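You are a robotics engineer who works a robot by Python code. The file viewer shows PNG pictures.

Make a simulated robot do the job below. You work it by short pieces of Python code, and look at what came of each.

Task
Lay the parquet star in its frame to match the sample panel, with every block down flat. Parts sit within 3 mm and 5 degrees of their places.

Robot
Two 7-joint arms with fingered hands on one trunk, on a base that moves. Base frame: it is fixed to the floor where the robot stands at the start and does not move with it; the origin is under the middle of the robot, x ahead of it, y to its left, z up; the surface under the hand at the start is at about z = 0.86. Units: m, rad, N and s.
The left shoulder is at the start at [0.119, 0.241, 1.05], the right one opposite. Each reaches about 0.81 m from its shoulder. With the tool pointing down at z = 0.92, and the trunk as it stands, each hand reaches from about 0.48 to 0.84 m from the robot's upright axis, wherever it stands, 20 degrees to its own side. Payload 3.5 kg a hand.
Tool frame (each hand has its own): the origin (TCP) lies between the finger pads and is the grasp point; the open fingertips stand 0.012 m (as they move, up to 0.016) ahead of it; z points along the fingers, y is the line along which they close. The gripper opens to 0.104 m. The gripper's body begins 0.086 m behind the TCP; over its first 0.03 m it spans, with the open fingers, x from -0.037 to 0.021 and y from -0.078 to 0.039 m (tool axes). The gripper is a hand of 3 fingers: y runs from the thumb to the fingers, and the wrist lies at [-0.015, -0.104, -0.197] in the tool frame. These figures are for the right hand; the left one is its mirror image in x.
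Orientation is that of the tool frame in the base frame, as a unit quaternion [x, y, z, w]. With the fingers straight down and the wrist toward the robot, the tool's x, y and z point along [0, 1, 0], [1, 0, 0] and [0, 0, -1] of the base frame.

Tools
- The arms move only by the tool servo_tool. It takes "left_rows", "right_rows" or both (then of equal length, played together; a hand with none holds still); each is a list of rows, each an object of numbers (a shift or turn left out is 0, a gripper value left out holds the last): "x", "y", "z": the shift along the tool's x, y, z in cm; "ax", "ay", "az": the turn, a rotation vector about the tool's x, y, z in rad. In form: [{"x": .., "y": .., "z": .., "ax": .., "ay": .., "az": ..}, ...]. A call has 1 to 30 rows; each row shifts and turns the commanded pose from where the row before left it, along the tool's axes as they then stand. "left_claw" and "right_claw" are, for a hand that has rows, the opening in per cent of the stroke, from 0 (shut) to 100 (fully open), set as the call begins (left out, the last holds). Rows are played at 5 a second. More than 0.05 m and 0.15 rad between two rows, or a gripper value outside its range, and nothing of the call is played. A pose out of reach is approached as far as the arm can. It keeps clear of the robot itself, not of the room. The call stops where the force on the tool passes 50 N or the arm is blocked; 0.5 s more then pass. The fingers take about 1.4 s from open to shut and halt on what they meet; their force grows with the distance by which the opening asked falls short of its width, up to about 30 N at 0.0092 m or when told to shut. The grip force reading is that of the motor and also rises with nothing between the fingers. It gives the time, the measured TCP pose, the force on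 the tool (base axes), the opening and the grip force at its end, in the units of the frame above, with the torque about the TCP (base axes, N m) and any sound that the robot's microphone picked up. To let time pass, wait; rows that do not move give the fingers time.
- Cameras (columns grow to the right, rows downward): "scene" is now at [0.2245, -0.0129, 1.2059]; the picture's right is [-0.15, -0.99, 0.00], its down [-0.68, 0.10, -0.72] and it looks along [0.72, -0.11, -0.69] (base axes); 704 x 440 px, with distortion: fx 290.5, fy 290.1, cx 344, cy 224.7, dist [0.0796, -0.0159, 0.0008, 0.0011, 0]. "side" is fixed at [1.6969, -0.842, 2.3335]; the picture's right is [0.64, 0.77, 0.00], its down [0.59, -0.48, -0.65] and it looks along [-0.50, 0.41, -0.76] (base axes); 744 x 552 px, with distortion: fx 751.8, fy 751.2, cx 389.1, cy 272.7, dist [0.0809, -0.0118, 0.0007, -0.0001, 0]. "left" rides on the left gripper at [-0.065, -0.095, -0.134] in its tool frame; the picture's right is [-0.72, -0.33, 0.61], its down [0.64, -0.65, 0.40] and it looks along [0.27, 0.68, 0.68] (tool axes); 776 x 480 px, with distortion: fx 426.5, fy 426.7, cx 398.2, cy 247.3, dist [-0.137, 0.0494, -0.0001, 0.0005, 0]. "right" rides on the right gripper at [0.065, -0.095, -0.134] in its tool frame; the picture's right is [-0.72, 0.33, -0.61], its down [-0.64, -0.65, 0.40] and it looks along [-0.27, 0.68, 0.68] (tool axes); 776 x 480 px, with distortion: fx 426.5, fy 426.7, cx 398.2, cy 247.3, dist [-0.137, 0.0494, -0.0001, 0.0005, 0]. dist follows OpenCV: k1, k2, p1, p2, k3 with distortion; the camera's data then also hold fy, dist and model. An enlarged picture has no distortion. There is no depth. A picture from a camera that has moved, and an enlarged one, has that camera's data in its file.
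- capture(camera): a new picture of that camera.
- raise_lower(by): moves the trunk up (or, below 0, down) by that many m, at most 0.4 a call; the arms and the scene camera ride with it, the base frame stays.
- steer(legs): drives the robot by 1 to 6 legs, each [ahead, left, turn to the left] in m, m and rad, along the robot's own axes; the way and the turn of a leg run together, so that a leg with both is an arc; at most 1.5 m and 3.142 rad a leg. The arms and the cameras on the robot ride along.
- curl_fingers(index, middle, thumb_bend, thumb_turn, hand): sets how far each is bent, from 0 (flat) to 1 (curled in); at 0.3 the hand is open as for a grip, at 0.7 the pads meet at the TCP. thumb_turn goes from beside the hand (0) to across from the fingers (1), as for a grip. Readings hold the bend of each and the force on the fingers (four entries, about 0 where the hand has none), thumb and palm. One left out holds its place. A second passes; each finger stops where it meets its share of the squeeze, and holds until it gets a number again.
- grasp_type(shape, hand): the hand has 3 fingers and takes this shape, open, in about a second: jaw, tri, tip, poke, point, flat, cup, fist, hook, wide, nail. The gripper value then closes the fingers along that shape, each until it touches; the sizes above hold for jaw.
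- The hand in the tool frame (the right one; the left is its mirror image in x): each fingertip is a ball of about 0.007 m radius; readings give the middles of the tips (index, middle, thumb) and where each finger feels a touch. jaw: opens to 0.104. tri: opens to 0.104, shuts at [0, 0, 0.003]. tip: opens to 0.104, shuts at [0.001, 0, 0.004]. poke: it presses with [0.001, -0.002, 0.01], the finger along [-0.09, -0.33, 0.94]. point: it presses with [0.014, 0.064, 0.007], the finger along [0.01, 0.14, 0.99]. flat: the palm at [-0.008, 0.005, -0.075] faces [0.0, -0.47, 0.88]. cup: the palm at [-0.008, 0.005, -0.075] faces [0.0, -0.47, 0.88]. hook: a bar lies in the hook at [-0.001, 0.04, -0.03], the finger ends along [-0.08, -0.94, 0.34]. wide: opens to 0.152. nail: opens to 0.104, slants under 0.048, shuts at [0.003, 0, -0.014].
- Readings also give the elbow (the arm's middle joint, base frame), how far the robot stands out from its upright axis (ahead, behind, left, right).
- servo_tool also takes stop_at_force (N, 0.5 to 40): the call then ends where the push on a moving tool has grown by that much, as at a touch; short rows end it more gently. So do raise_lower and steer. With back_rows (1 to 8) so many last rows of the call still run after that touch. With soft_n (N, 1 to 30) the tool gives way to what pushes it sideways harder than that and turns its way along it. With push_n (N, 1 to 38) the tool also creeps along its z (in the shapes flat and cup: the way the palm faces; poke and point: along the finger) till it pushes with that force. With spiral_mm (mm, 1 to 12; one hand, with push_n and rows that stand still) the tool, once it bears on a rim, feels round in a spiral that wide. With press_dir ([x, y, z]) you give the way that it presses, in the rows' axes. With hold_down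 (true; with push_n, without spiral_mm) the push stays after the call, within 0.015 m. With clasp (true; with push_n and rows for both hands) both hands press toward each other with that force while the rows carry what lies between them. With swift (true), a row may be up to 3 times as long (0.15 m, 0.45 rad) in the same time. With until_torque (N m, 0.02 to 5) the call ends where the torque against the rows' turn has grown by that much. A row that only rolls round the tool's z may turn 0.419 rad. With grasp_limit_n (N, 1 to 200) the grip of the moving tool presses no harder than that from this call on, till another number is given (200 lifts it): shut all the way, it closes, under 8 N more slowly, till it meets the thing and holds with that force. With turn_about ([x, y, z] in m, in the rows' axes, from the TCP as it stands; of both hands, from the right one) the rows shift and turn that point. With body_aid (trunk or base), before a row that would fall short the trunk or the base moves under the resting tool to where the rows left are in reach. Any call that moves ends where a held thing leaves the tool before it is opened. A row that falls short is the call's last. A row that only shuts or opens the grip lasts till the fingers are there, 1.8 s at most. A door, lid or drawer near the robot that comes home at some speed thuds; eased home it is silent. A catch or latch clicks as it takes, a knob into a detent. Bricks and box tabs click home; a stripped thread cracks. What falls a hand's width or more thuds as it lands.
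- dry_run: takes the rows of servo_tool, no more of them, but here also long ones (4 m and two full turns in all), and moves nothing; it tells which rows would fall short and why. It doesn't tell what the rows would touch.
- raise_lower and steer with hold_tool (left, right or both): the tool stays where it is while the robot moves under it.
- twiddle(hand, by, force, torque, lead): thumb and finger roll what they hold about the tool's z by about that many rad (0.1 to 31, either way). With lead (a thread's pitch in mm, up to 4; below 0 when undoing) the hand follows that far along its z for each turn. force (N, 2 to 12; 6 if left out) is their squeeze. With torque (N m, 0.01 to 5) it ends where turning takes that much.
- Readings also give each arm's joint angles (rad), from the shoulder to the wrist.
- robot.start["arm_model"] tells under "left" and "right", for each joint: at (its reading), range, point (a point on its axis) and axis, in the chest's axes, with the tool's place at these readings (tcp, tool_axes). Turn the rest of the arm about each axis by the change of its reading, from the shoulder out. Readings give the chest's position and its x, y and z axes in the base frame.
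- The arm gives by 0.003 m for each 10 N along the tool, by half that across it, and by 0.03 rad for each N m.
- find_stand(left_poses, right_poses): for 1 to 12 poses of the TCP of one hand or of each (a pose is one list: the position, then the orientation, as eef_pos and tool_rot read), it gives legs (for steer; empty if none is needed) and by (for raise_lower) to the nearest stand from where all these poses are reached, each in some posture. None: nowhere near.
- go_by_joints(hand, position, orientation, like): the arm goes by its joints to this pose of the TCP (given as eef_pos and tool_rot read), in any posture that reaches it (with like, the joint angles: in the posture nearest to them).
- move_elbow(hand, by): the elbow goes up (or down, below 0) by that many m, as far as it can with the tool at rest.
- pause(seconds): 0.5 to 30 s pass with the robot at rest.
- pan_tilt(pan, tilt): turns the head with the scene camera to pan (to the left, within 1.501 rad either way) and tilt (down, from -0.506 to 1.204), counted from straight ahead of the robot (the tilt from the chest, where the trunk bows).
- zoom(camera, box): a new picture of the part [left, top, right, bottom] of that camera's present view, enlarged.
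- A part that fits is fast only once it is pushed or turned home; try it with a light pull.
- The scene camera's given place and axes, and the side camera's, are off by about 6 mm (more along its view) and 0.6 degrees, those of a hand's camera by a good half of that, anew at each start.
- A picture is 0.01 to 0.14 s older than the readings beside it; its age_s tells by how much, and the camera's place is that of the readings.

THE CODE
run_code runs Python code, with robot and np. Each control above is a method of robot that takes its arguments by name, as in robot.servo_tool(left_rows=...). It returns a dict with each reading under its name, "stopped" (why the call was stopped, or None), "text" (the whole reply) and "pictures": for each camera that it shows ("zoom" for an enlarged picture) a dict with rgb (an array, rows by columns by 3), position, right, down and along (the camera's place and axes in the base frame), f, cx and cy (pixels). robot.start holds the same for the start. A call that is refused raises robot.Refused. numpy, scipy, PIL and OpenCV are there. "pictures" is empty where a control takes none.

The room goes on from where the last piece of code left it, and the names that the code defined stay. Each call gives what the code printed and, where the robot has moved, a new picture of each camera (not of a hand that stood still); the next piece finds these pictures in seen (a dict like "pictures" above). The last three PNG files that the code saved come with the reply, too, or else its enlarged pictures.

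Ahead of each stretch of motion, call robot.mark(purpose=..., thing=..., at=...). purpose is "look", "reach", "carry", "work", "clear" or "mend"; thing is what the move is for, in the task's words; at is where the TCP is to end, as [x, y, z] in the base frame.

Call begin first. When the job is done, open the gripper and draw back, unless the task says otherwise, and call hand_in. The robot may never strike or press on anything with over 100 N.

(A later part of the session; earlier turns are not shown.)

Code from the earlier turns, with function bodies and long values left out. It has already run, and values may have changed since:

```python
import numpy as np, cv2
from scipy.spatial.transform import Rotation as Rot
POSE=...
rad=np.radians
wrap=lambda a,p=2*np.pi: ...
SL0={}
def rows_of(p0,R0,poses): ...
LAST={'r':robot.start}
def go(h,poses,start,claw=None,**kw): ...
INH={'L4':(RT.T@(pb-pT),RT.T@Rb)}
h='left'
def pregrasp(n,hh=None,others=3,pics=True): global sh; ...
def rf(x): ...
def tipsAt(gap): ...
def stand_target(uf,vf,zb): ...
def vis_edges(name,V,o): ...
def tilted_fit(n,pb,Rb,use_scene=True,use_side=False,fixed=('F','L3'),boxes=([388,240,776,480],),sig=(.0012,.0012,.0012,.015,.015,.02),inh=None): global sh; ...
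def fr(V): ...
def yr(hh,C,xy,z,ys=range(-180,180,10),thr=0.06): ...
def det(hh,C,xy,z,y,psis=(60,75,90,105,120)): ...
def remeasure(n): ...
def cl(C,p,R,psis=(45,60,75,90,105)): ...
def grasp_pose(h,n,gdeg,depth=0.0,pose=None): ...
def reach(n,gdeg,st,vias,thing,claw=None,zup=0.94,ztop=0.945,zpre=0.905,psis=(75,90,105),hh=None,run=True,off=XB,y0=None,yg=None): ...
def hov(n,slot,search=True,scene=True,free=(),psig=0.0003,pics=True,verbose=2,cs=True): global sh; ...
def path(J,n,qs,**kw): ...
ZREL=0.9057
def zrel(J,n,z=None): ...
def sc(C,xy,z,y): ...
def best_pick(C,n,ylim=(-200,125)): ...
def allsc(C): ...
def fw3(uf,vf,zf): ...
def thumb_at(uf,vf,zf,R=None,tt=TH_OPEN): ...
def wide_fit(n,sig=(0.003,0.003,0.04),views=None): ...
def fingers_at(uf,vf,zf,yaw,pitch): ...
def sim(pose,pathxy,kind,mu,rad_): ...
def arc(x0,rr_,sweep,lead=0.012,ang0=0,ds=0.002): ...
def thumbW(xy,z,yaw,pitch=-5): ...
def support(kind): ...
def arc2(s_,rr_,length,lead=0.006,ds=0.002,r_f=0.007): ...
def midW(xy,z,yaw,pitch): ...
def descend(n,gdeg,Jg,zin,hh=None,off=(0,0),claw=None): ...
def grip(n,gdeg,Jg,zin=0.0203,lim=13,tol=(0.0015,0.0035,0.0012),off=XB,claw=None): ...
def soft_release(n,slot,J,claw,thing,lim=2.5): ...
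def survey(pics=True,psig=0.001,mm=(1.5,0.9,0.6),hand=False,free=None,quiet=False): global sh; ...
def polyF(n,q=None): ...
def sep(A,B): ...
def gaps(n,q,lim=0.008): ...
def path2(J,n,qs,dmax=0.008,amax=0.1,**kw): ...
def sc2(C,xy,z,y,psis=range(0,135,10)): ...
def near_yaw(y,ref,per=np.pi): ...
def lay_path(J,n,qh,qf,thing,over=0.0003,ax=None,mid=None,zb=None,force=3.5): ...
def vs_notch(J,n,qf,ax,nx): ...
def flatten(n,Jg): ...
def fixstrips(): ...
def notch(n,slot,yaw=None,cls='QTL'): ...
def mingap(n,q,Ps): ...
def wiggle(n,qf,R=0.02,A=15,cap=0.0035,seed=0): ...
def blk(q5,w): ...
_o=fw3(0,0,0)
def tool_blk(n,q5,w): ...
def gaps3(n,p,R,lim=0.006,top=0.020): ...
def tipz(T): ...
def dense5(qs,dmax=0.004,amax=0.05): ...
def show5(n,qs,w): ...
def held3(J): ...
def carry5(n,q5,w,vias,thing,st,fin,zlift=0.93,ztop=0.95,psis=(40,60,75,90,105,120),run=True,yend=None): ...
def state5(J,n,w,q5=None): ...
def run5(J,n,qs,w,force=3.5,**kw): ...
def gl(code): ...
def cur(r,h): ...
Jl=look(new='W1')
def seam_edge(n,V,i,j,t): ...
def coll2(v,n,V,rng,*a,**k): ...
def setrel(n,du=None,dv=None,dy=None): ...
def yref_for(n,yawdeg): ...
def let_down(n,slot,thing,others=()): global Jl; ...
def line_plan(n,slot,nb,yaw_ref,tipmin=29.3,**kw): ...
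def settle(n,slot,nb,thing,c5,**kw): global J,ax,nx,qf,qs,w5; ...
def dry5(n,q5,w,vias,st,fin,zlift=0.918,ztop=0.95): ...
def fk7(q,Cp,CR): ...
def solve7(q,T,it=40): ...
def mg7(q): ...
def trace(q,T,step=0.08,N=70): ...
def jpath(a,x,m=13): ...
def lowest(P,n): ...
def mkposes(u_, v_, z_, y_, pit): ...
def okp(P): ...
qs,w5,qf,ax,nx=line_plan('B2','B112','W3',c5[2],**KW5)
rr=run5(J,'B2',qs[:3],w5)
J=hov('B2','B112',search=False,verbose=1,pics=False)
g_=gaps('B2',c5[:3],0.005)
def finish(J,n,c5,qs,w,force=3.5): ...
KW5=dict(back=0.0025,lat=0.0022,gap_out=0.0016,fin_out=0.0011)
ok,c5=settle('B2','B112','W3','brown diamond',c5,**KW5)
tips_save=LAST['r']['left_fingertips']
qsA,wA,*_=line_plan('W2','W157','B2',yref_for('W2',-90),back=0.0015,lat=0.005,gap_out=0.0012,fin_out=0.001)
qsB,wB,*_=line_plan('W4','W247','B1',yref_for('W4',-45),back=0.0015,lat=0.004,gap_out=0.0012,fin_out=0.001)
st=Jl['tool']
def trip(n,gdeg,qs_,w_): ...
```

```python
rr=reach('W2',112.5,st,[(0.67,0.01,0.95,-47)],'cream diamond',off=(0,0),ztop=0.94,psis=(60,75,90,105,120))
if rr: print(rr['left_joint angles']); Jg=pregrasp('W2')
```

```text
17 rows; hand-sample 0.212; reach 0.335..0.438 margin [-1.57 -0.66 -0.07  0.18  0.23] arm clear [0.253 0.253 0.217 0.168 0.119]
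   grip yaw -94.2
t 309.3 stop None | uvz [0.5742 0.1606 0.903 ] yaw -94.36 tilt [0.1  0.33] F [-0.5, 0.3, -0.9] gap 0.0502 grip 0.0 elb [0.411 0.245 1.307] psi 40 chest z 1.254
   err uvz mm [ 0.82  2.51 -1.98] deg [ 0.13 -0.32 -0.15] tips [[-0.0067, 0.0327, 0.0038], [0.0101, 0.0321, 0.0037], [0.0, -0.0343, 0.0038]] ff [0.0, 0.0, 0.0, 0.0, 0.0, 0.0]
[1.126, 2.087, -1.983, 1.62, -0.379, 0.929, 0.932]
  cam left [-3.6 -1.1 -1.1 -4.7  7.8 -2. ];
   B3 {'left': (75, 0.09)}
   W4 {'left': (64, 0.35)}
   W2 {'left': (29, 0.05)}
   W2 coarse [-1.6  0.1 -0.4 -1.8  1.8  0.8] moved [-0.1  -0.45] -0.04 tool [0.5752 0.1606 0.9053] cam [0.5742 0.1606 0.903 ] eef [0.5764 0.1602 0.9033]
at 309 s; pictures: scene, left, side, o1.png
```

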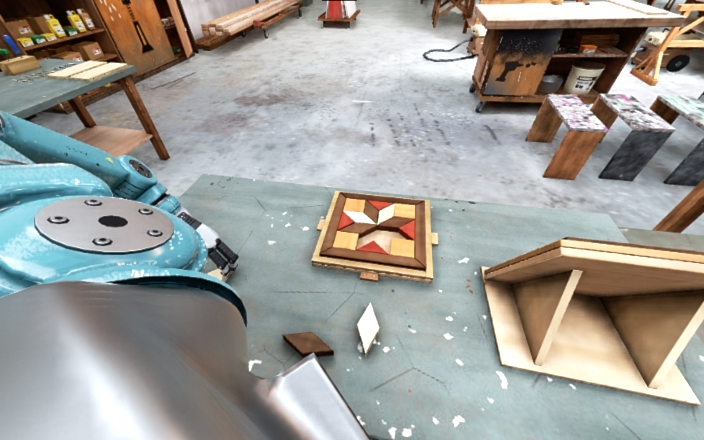

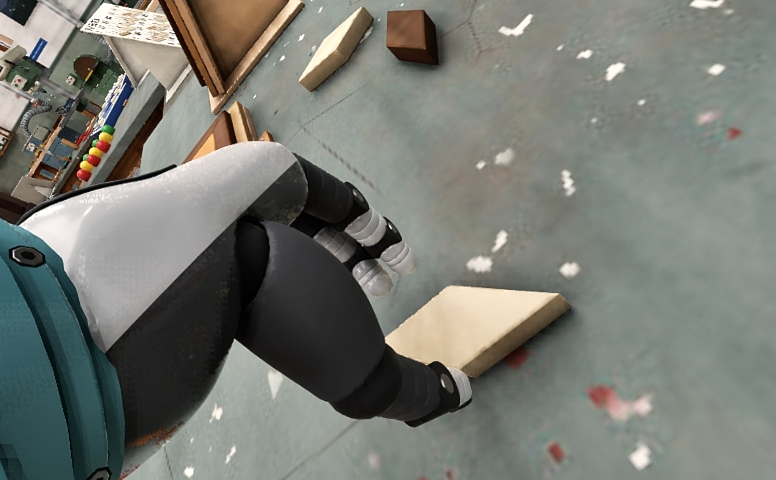

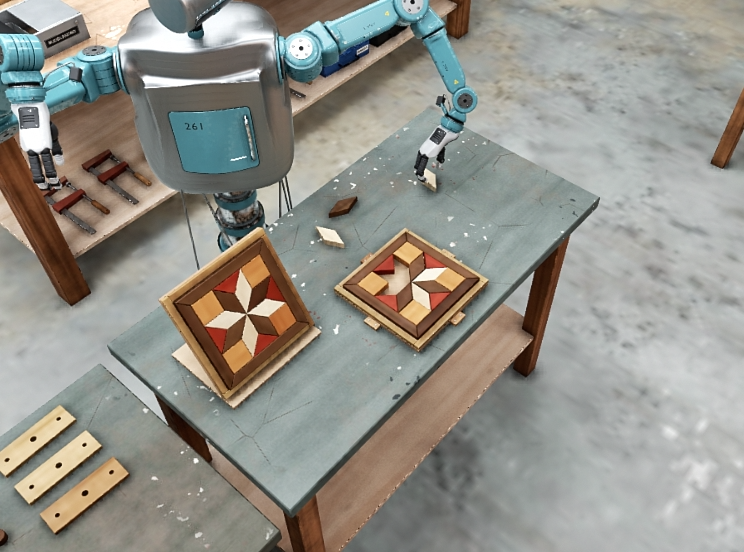

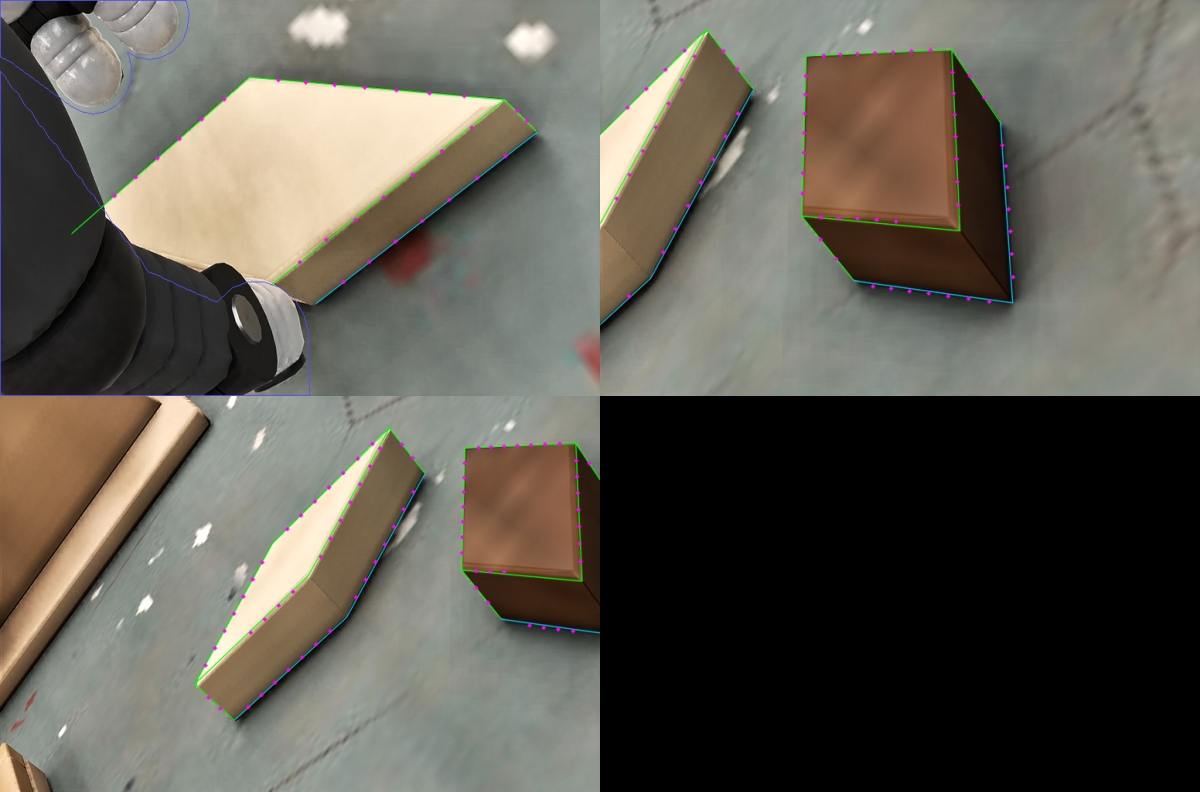

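```python
st=Jg['tool']; g_,Rg_,_=grasp_pose(h,'W2',112.5); Th=tool_blk('W2',qsA[0],wA); Tf=tool_blk('W2',qsA[-1],wA)
d_=robot.dry_run(left_rows=rows_of(*st,[(np.r_[g_[:2],0.88],Rg_),(np.r_[g_[:2],0.935],Rg_),(np.r_[Th[0][:2],0.95],Th[1]),Th,Tf]))['text']; print(d_[:200])
if 'every row' in d_:
    gp,Jr,Jg=grip('W2',112.5,Jg,zin=0.0200,lim=13,off=(0,0),tol=(0.002,0.0035,0.0012))
    if Jg:
        flatten('W2',Jg)
        Js=survey(mm=(1.5,0.9,0.6),free=['Q3','B2','B1','T1','T3','Q4'],psig=0.0007)
```

```text
every row is in reach
left fingertips at the last pose, as now bent (base frame): [[0.758, -0.063, 0.904], [0.775, -0.06, 0.904], [0.753, 0.004, 0.904]]
t 310.4 stop None | uvz [0.5726 0.1565 0.8786] yaw -94.33 tilt [-0.34  0.4 ] F [1.0, -0.2, 0.0] gap 0.0502 grip 0.0 elb [0.419 0.242 1.29 ] psi 38 chest z 1.254
   err uvz mm [-0.61 -1.2  -1.71] deg [-0.3  -0.42 -0.08] tips [[-0.0067, 0.0327, 0.0038], [0.0101, 0.0321, 0.0037], [0.0, -0.0343, 0.0038]] ff [0.0, 0.1, 0.1, 0.0, 0.0, 0.1]
   at grip: off in tool xyz mm [ 0.46  0.52 -0.14] yaw 0.03
  closed t 311.9 gap 0.0345 grip 13.4 ff [7.9, 4.1, 0.0, 0.1, 12.0, 0.1] F [-0.6, 0.4, 0.6] 
   tips [[-0.0058, 0.0243, 0.0037], [0.0109, 0.0252, 0.0032], [0.0001, -0.0255, 0.003]] touch [[-0.0063, 0.0191, 0.004], [0.0109, 0.0197, 0.0046], [0.0002, -0.0198, 0.0026]]
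   coarse [-0.4  4.9 -0.3] [0.1 0.1 0.3] score 18.6
   in hand [-3.8  2.2 19.9] before 20.1 block z -0.9 tilt [-0.36  0.27]
  cam scene [-0.8  1.   1.1  0.7 -0.1 -1.3];  cam side [-0.   0.1 -0.3  0.  -0.   0.2];
   F {'scene': (130, 0.13), 'side': (220, 0.09)}
L4 Lnear du,dv [-0.36 -0.86] dyaw 0.06
T3 Tnear du,dv [-0.65  1.08] dyaw 0.70
L2 Lleft du,dv [-0.74  0.05] dyaw 0.03
L3 Lright du,dv [ 0.04 -0.11] dyaw 0.11
T4 Tfar du,dv [ 0.4 -0.5] dyaw -0.02
Q4 Q225 du,dv [-0.56 -0.12] dyaw 0.38
Q3 Q135 du,dv [-0.73  0.17] dyaw -0.20
L1 Lfar du,dv [0.04 0.95] dyaw 0.27
T2 Tleft du,dv [0.44 0.45] dyaw 0.56
T1 Tright du,dv [-1.07 -0.28] dyaw 0.27
Q2 Q315 du,dv [ 0.48 -0.17] dyaw 0.14
Q1 Q45 du,dv [-0.46  0.29] dyaw 0.38
B1 B292 du,dv [-1.27 -0.34] dyaw 1.01
W1 W337 du,dv [ 0.5  -0.62] dyaw 0.30
B4 B22 du,dv [-0.47 -0.82] dyaw 0.31
W3 W67 du,dv [-0.16 -0.13] dyaw 0.07
B2 B112 du,dv [-1.38 -2.11] dyaw -0.26
at 312 s; pictures: scene, left, side, o1.png, o2.png
```

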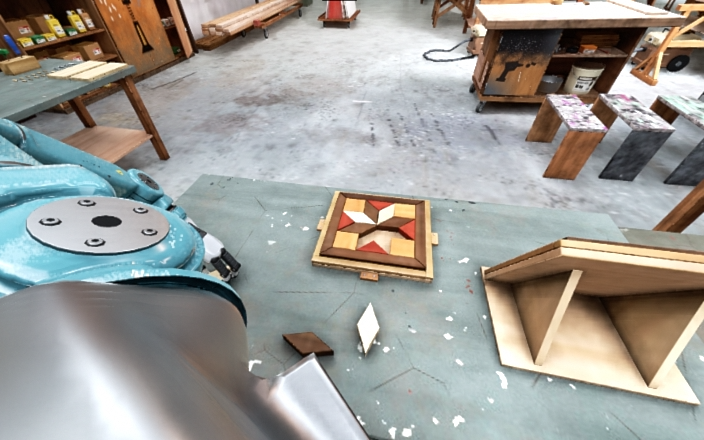

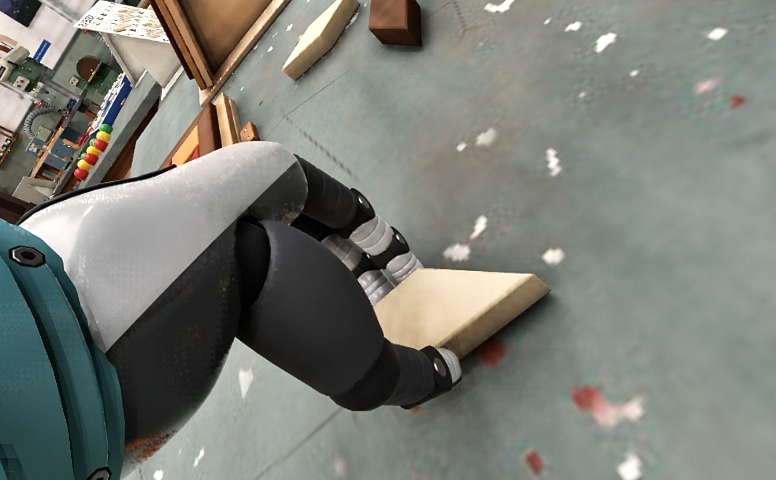

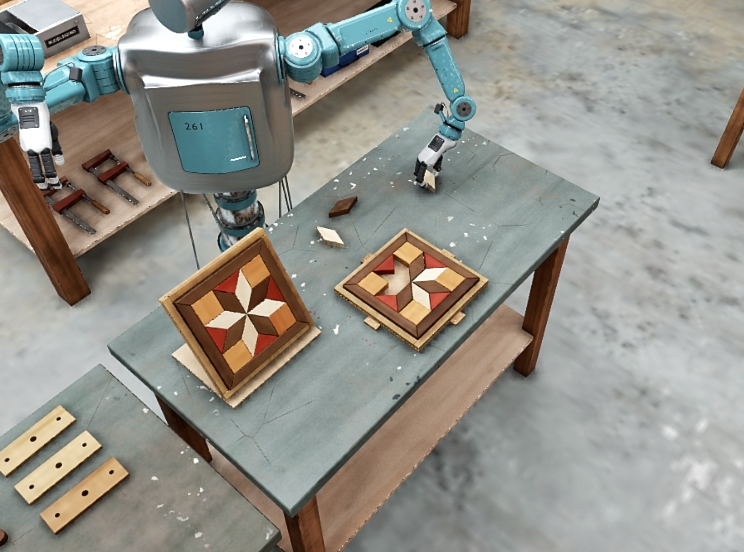

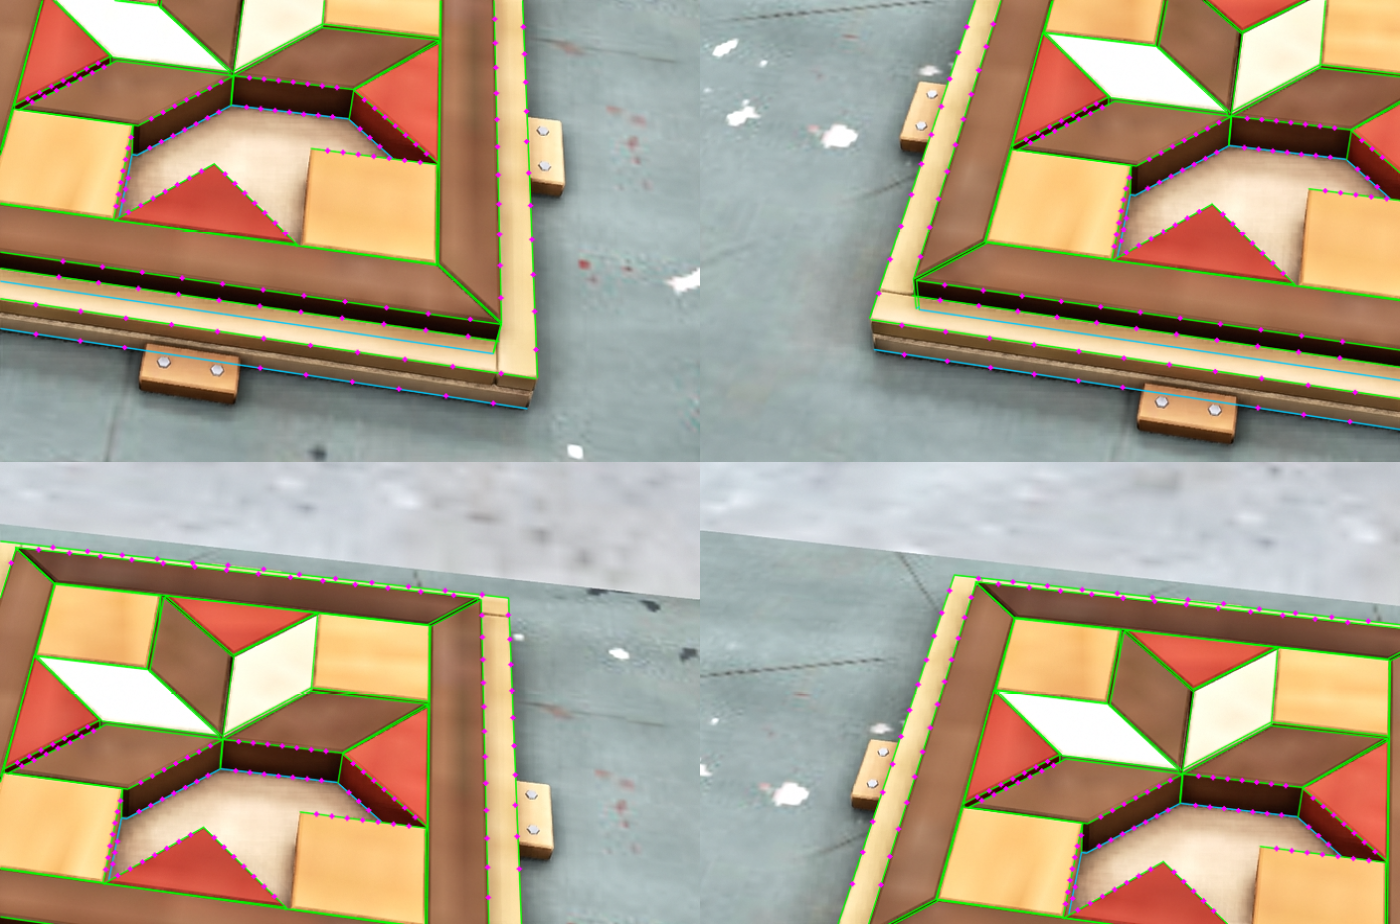

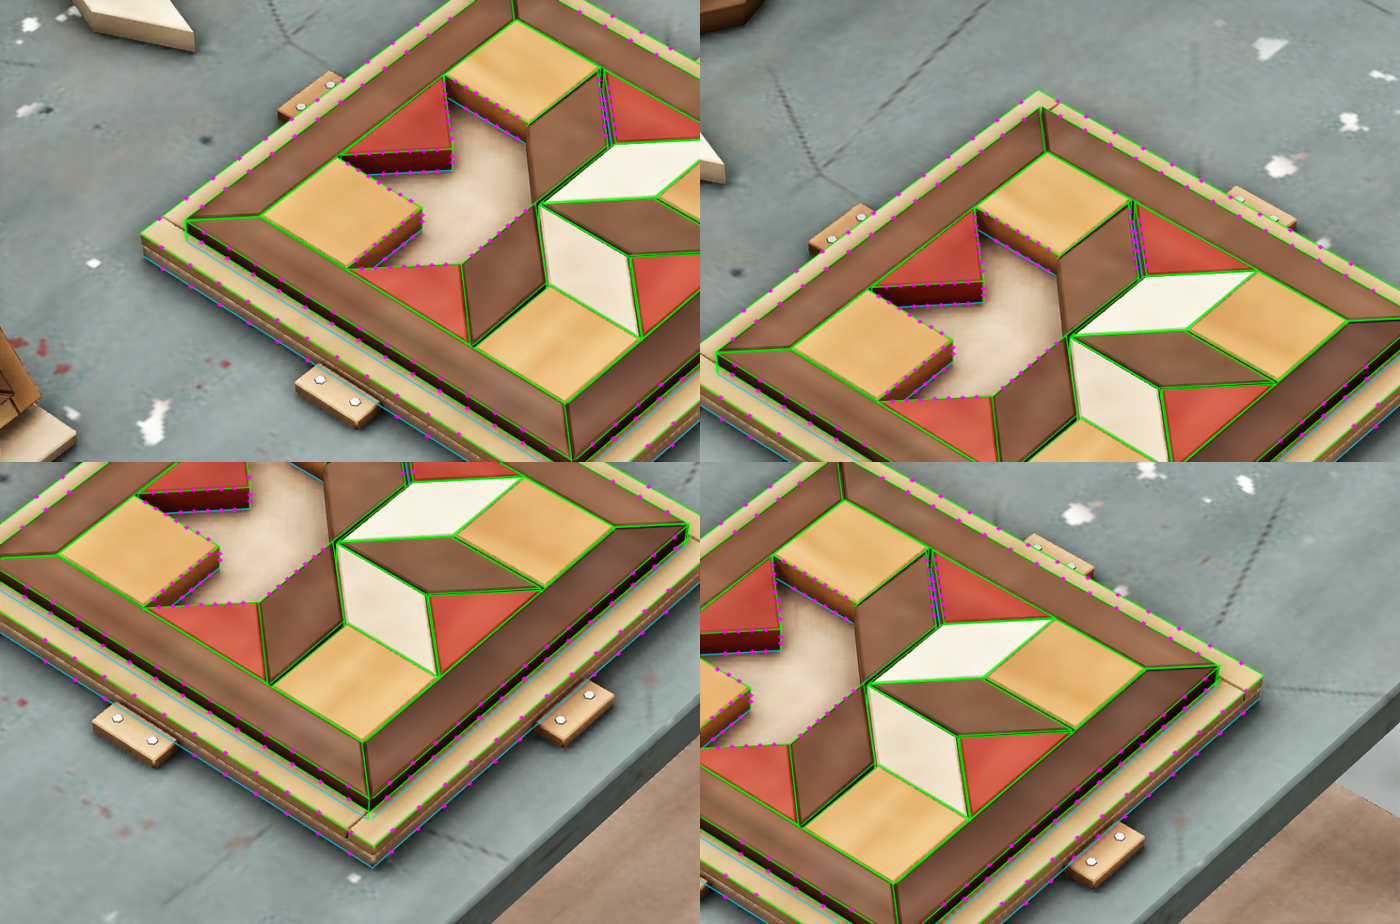

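```python
def cplan(n,slot,ph,p1,pf,wdeg,yaw_ref,alpha=9,span=0.0195,tipmin=29.3,high=0.0218):
    y=near_yaw(SL0[slot][2],yaw_ref); a=rad(alpha); w=np.array([np.cos(rad(wdeg)),np.sin(rad(wdeg))]); zc=high-span*np.sin(a); zr=ZREL+0.0005-_o[2]-INH[n][0][2]
    ph,p1,pf=[np.array(p)/1000 for p in (ph,p1,pf)]
    qs=[np.r_[ph,y,zc+0.008,a],np.r_[ph,y,zc,a],np.r_[p1,y,zc,a],np.r_[p1,y,max(zr,zc-0.0195*np.sin(a)),0],np.r_[p1,y,zr,0],np.r_[pf,y,zr,0]]
    for q in qs: q[3]+=max(0,tipmin-tipz(tool_blk(n,q,w)).min())/1000
    return qs,w
PL6=dict(ph=(-51.3,15.2),p1=(-46.9,20.0),pf=(-48.3,20.9),wdeg=225)
qs,w5=cplan('W2','W157',yaw_ref=yref_for('W2',-90),**PL6); show5('W2',qs,w5)
qh=qs[0].copy(); qh[3]+=0.004
rr=carry5('W2',qh,w5,[(0.66,0.0,0.955,-92)],'cream diamond',Jg['tool'],qs[-1])
if rr:
    print(rr['left_joint angles']); J=hov('W2','W157',verbose=1); c5=state5(J,'W2',w5,qh)
```

```text
[-51.3  15.2  26.7] [157.5   9. ] {} tips [45.4 44.2 40. ]
  [-51.3  15.2  22.7] [157.5   9. ] {'Q3': 5.5, 'B1': 2.7, 'B4': 6.0, 'B2': 3.9} tips [41.4 40.2 36. ]
  [-51.3  15.2  18.7] [157.5   9. ] {'Q3': 5.1, 'B1': 2.2, 'W1': 5.6, 'B4': 5.4, 'B2': 3.2} tips [37.4 36.2 32. ]
  [-49.1  17.6  18.7] [157.5   9. ] {'Q3': 2.6, 'B1': -0.0, 'W1': 2.3, 'B4': 2.1, 'W3': 2.9, 'B2': -0.0} tips [37.4 36.2 32. ]
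  [-46.9  20.   18.7] [157.5   9. ] {'Q3': 0.3, 'B1': 1.8, 'W1': 1.9, 'B4': 1.1, 'W3': -0.2, 'B2': -3.3} tips [37.4 36.2 32. ]
  [-46.9  20.   18. ] [157.5   6.8] {'L4': 5.8, 'T3': 3.5, 'Q3': 0.3, 'B1': 1.9, 'W1': 1.9, 'B4': 1.1, 'W3': -0.2, 'B2': -3.2} tips [36.  35.3 32.2]
  [-46.9  20.   17.2] [157.5   4.5] {'L4': 2.4, 'T3': 1.0, 'Q3': 0.4, 'B1': 1.9, 'W1': 1.9, 'B4': 1.1, 'W3': -0.1, 'B2': -3.1} tips [34.7 34.4 32.4]
  [-46.9  20.   16.5] [157.5   2.2] {'L4': 2.4, 'T3': 1.0, 'Q3': 0.5, 'B1': 2.0, 'W1': 1.9, 'B4': 1.1, 'W3': -0.0, 'B2': -3.0} tips [33.3 33.4 32.5]
  [-46.9  20.   15.7] [157.5   0. ] {'L4': 2.4, 'T3': 1.0, 'Q3': 0.6, 'B1': 2.0, 'W1': 1.7, 'B4': 1.1, 'W3': 0.1, 'B2': -2.8} tips [31.9 32.4 32.7]
  [-46.9  20.   14. ] [157.5   0. ] {'L4': 2.4, 'T3': 1.0, 'Q3': 0.6, 'B1': 2.0, 'W1': 1.7, 'B4': 1.1, 'W3': 0.1, 'B2': -2.8} tips [30.2 30.7 31. ]
  [-48.3  20.9  14. ] [157.5   0. ] {'L4': 1.0, 'T3': 0.6, 'Q3': -0.3, 'B1': 2.9, 'W1': 2.6, 'B4': 2.7, 'W3': 1.5, 'B2': -2.5} tips [30.2 30.7 31. ]
15 rows; hand-sample 0.222; reach 0.416..0.489 margin [-1.77 -1.77 -0.34 -0.02  0.22  0.24] arm clear [0.335 0.294 0.252 0.206 0.161 0.119]
t 315.3 stop None | uvz [ 0.7414 -0.1532  0.9241] yaw -89.74 tilt [-6.63 -6.03] F [-0.2, 0.5, -0.3] gap 0.0338 grip 13.3 elb [0.563 0.125 1.199] psi 80 chest z 1.2539
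   err uvz mm [-1.47  1.99  2.04] deg [-0.35 -0.13 -0.3 ] tips [[-0.0058, 0.0243, 0.0037], [0.0109, 0.0252, 0.0032], [0.0001, -0.0255, 0.003]] ff [8.0, 4.0, 0.1, 0.0, 12.1, 0.0]
[1.007, 1.344, -1.255, 1.342, -0.82, 0.908, 1.908]
   coarse [ 0.  -0.3  0. ] [ 0.1 -0.6 -0.1] score 18.2
  cam left [-0.6  0.9 -0.1 -3.2  1.7  0.1];  cam scene [-0.3  0.8  1.1  0.6 -0.6 -0.5];  cam side [-0.   0.1 -0.2  0.   0.   0.1];
   F {'side': (138, 0.09), 'left': (16, 0.16), 'scene': (52, 0.12)}
   W2 {'side': (28, 0.13), 'left': (40, 0.07), 'scene': (24, 0.27)}
   in-hand change [-0.03 -1.12 -1.95] [0.06 0.42 0.41]
   held vs slot: du,dv mm [-3.85  0.02] dyaw -0.87 bottom over floor mm [37.1 37.1 31.  31. ] tilt [6.45 6.31] inh [-3.9  0.7 18. ]
   tool uvz [ 0.7425 -0.1522  0.9236] yaw -89.70
   xc [ 0.   1.3 -1.1 -1.6 -2.3 -1.6] reading [ 0.7414 -0.1532  0.9241]
   held [-51.7  19.8  34. ] yaw 156.63 alpha 9.06 side tilt 0.10 gaps3 {} tips [51.  49.8 45.5]
   vs plan: uphill -3.02 side -3.52 z 3.30 yaw -0.87
at 315 s; pictures: scene, left, side, o1.png
```

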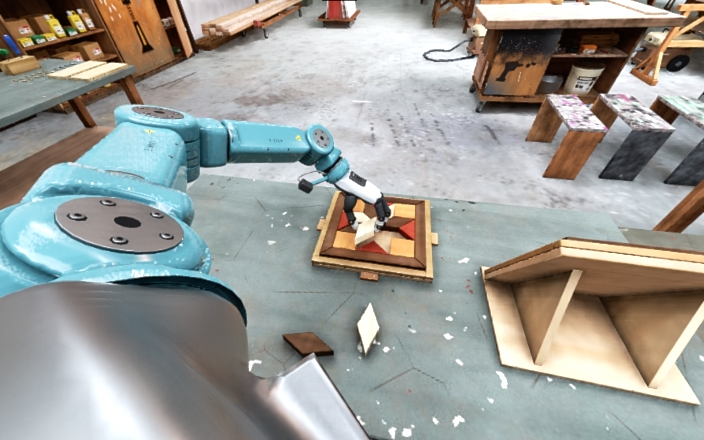

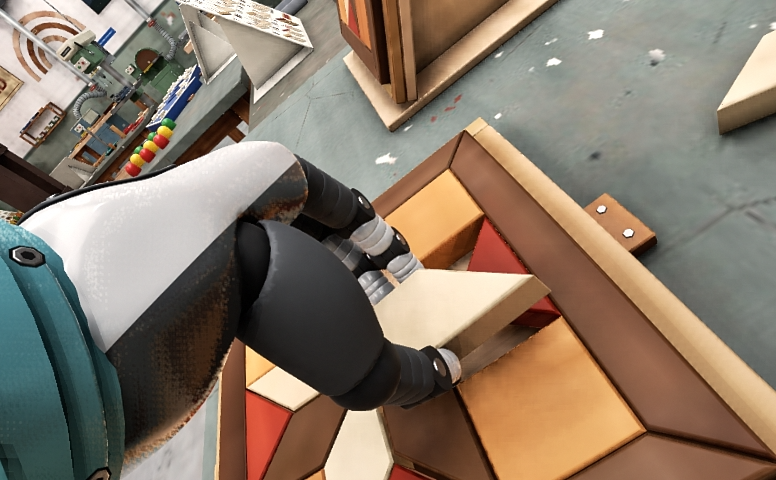

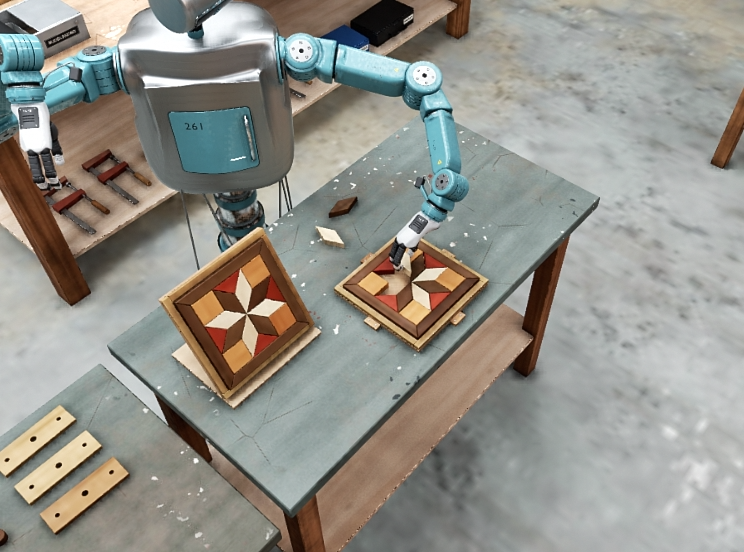

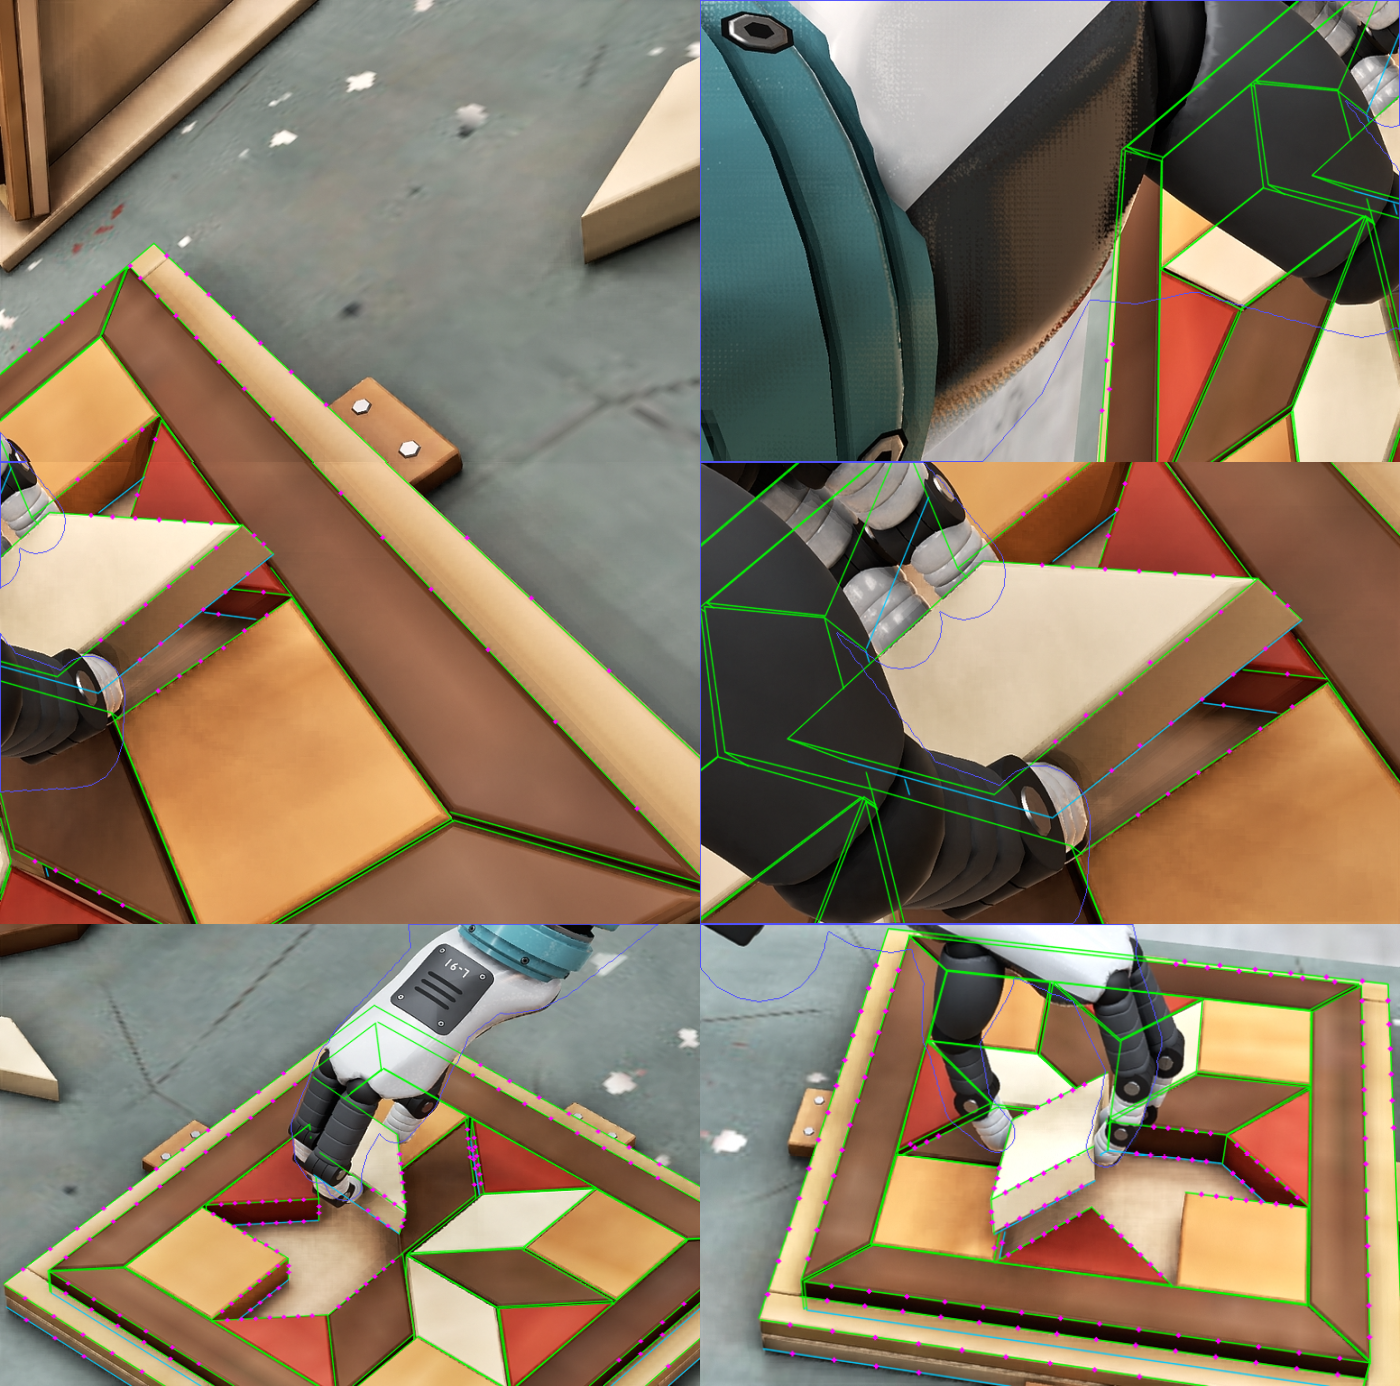

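```python
J=hov('W2','W157',search=False,verbose=1,pics=False); c5=state5(J,'W2',w5,qh)
qs,w5=cplan('W2','W157',yaw_ref=c5[2],**PL6); print([round(q[3]*1000,1) for q in qs])
first=qs[0].copy(); first[3]+=0.002
rr=run5(J,'W2',[first]+qs[1:3],w5)
setrel('B2',-0.2,0.9)
J=hov('W2','W157',search=False,verbose=1); c5=state5(J,'W2',w5,qs[2]); print('flat gaps',gaps('W2',c5[:3],0.005))
```

```text
cam left [-0.4  1.  -0.  -3.   1.2  0.3];  cam side [-0.   0.1 -0.2 -0.   0.   0.1];
   F {'side': (139, 0.09), 'left': (16, 0.15)}
   W2 {'side': (28, 0.14), 'left': (40, 0.05)}
   in-hand change [ 0.06  0.08 -0.05] [-0.32  0.25 -0.08]
   held vs slot: du,dv mm [-3.8  -0.12] dyaw -0.74 bottom over floor mm [36.8 37.1 31.3 30.9] tilt [6.18 6.65] inh [-3.9  0.8 17.9]
   tool uvz [ 0.7424 -0.1523  0.9235] yaw -89.70
   xc [-0.2  1.1 -1.  -3.  -1.4 -1.4] reading [ 0.7414 -0.1532  0.9241]
   held [-51.6  19.7  34. ] yaw 156.76 alpha 9.11 side tilt -0.33 gaps3 {} tips [50.9 49.7 45.4]
   vs plan: uphill -2.95 side -3.38 z 3.26 yaw -0.74
[np.float64(26.7), np.float64(18.7), np.float64(18.7), np.float64(16.0), np.float64(16.0), np.float64(16.0)]
t 316.9 stop None | uvz [ 0.7473 -0.1532  0.9078] yaw -89.31 tilt [-6.33 -6.37] F [0.3, 0.4, 1.3] gap 0.0348 grip 13.3 elb [0.567 0.113 1.19 ] psi 80 chest z 1.2539
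   err uvz mm [ 0.13 -1.18 -0.4 ] deg [-0.27  0.1  -0.12] tips [[-0.0058, 0.0243, 0.0037], [0.0096, 0.0236, 0.0032], [0.0001, -0.0255, 0.003]] ff [8.3, 4.4, 0.1, 0.1, 12.5, 0.0]
  cam left [-0.3 -0.2 -0.7 -2.2  2.5  0. ];  cam side [-0.   0.1 -0.2 -0.   0.   0.1];
   F {'side': (151, 0.1), 'left': (12, 0.1)}
   W2 {'side': (27, 0.16), 'left': (38, 0.15)}
   in-hand change [-0.13 -0.03 -0.15] [ 0.04 -0.13 -0.84]
   held vs slot: du,dv mm [ 0.75 -0.22] dyaw 0.43 bottom over floor mm [22.2 21.9 15.4 15.7] tilt [6.67 6.35] inh [-4.   0.8 17.8]
   tool uvz [ 0.7472 -0.1524  0.9081] yaw -89.31
   xc [ 0.6 -0.6 -0.1 -1.9 -2.2 -1.2] reading [ 0.7473 -0.1532  0.9078]
   held [-47.1  19.6  18.8] yaw 157.93 alpha 9.25 side tilt 0.23 gaps3 {'Q3': 0.6, 'B1': 1.9, 'W1': 2.0, 'B4': 1.1, 'W3': -0.3, 'B2': -0.5} tips [35.4 34.1 30.1]
   vs plan: uphill 0.40 side 0.19 z 0.08 yaw 0.43
flat gaps {'L4': 2.1, 'T3': 0.6, 'Q3': 0.9, 'B1': 1.9, 'W1': 1.6, 'B4': 1.1, 'W3': 0.2, 'B2': 0.2}
at 317 s; pictures: scene, left, side, o1.png
```

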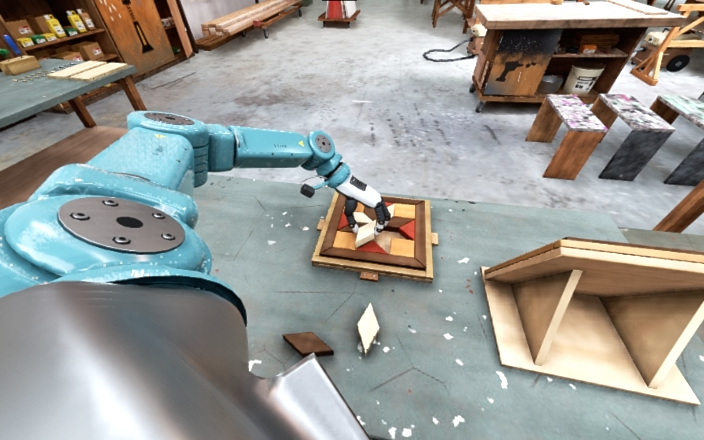

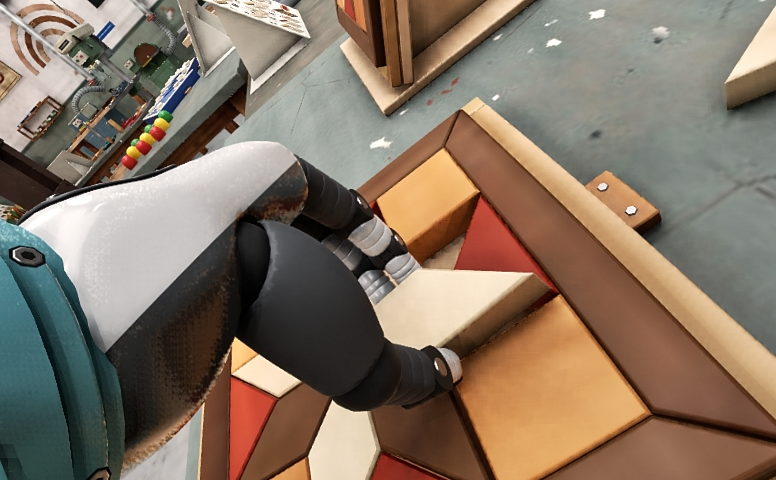

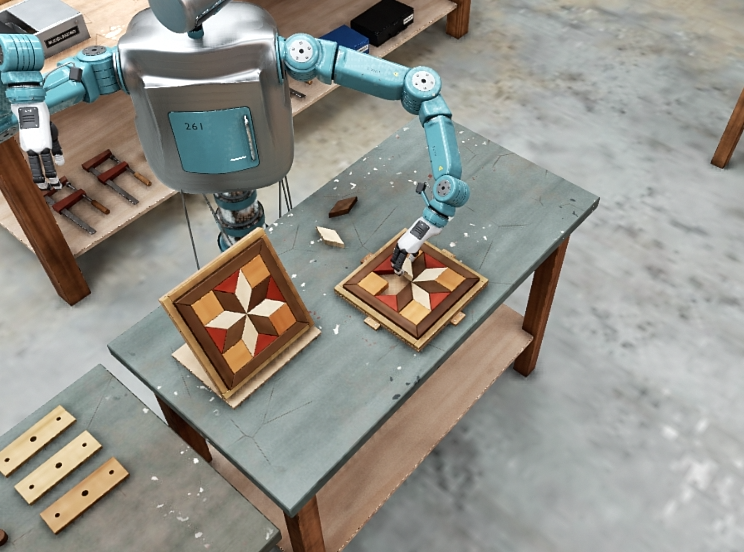

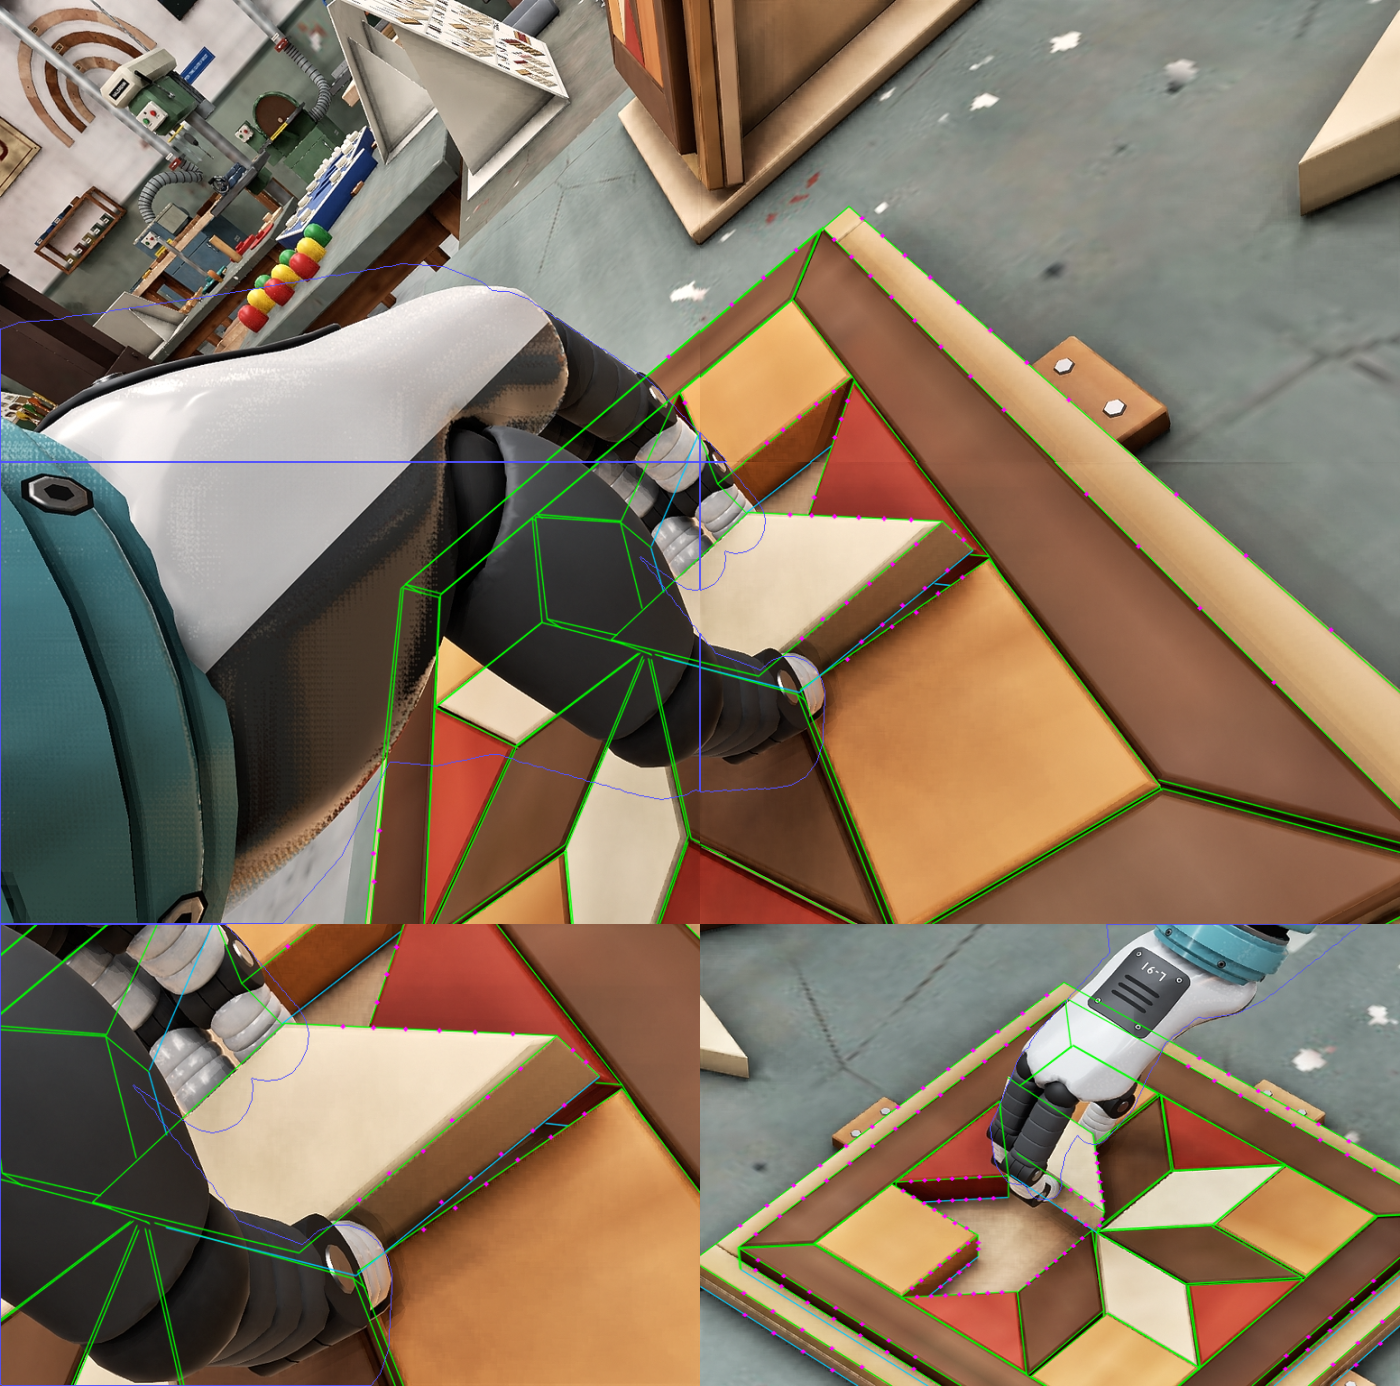

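```python
def settle2(n,slot,c5,PL,**kw):
    global J,qs,w5
    qs,w5=cplan(n,slot,yaw_ref=c5[2],**PL,**kw)
    rr=finish(J,n,c5,qs,w5)
    J=hov(n,slot,search=False,verbose=1); c=state5(J,n,w5,qs[-1]); p_,R_=held3(J)
    zmax=(np.c_[polyF(n,(0,0,0)),np.zeros(4)]@R_.T+p_)[:,2].max(); d=c-qs[-1]
    return (not rr['stopped']) and np.linalg.norm(d[:2])<0.0016 and abs(wrap(d[2]))<rad(1.2) and zmax<0.0178,c
PL6.update(p1=(-46.7,20.0),pf=(-48.1,20.7))
ok,c5=settle2('W2','W157',c5,PL6); print(ok)
if ok: let_down('W2','W157','cream diamond')
```

```text
t 318.3 stop None | uvz [ 0.7439 -0.1536  0.9064] yaw -90.24 tilt [-0.29  0.26] F [1.6, -1.9, 0.0] gap 0.0349 grip 12.9 elb [0.565 0.126 1.203] psi 79 chest z 1.2539
   err uvz mm [-0.27 -0.29  0.15] deg [-0.47 -0.    0.13] tips [[-0.0045, 0.0241, 0.0042], [0.0096, 0.0236, 0.0032], [0.0001, -0.0255, 0.003]] ff [8.6, 4.8, 0.0, 0.0, 11.6, 0.1]
  cam left [-0.4 -1.   0.9 -3.8  2.3  3.6];  cam side [-0.   0.1 -0.2 -0.   0.   0.1];
   F {'side': (146, 0.09), 'left': (14, 0.11)}
   W2 {'side': (28, 0.09), 'left': (28, 0.07)}
   in-hand change [ 0.05 -0.72 -0.97] [-0.29 -0.1  -0.7 ]
   held vs slot: du,dv mm [-0.4   0.53] dyaw 0.77 bottom over floor mm [16.8 17.1 17.  16.8] tilt [0.04 0.47] inh [-4.   0.1 16.8]
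   tool uvz [ 0.744  -0.1543  0.906 ] yaw -90.30
   xc [ 0.9 -0.1  1.1  0.3 -4.3  1.8] reading [ 0.7439 -0.1536  0.9064]
   held [-48.2  20.3  16.9] yaw 158.27 alpha 0.36 side tilt -0.30 gaps3 {'L4': 0.8, 'T3': 0.3, 'Q3': 0.1, 'B1': 2.9, 'W1': 2.7, 'B4': 2.5, 'W3': 1.1, 'B2': 0.2} tips [29.5 30.6 30.7]
   vs plan: uphill 0.33 side 0.19 z 0.78 yaw 0.77
True
  released t 319.6 None gap 0.0507 F [0.0, -0.5, 0.9] ff [0.0, 0.0, 0.1, 0.0, 0.0, 0.1]
   wide fit [ 0.6 -0.8] 0.5 score 60.9
  cam left [ 0.   0.4  0.  -0.4  1.3  0.9];  cam side [-0.  0. -0. -0.  0. -0.];
   F {'side': (103, 0.09), 'left': (14, 0.05)}
L4 Lnear du,dv [-0.29 -0.86] dyaw 0.03
T3 Tnear du,dv [-0.71  1.14] dyaw 0.59
L2 Lleft du,dv [-0.74  0.05] dyaw 0.03
L3 Lright du,dv [ 0.04 -0.07] dyaw 0.15
T4 Tfar du,dv [ 0.4 -0.5] dyaw -0.02
Q4 Q225 du,dv [-0.59 -0.21] dyaw 0.35
Q3 Q135 du,dv [-0.73  0.17] dyaw -0.20
L1 Lfar du,dv [-0.16  0.95] dyaw 0.21
T2 Tleft du,dv [0.44 0.45] dyaw 0.56
T1 Tright du,dv [-1.07 -0.28] dyaw 0.27
Q2 Q315 du,dv [ 0.48 -0.17] dyaw 0.14
Q1 Q45 du,dv [-0.46  0.29] dyaw 0.38
B1 B292 du,dv [-1.27 -0.34] dyaw 1.01
W1 W337 du,dv [ 0.5  -0.62] dyaw 0.30
B4 B22 du,dv [-0.47 -0.82] dyaw 0.31
W3 W67 du,dv [-0.16 -0.13] dyaw 0.07
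B2 B112 du,dv [-0.2  0.9] dyaw -0.26
W2 W157 du,dv [0.2  0.59] dyaw -0.10
at 320 s; pictures: scene, left, side, o1.png
```

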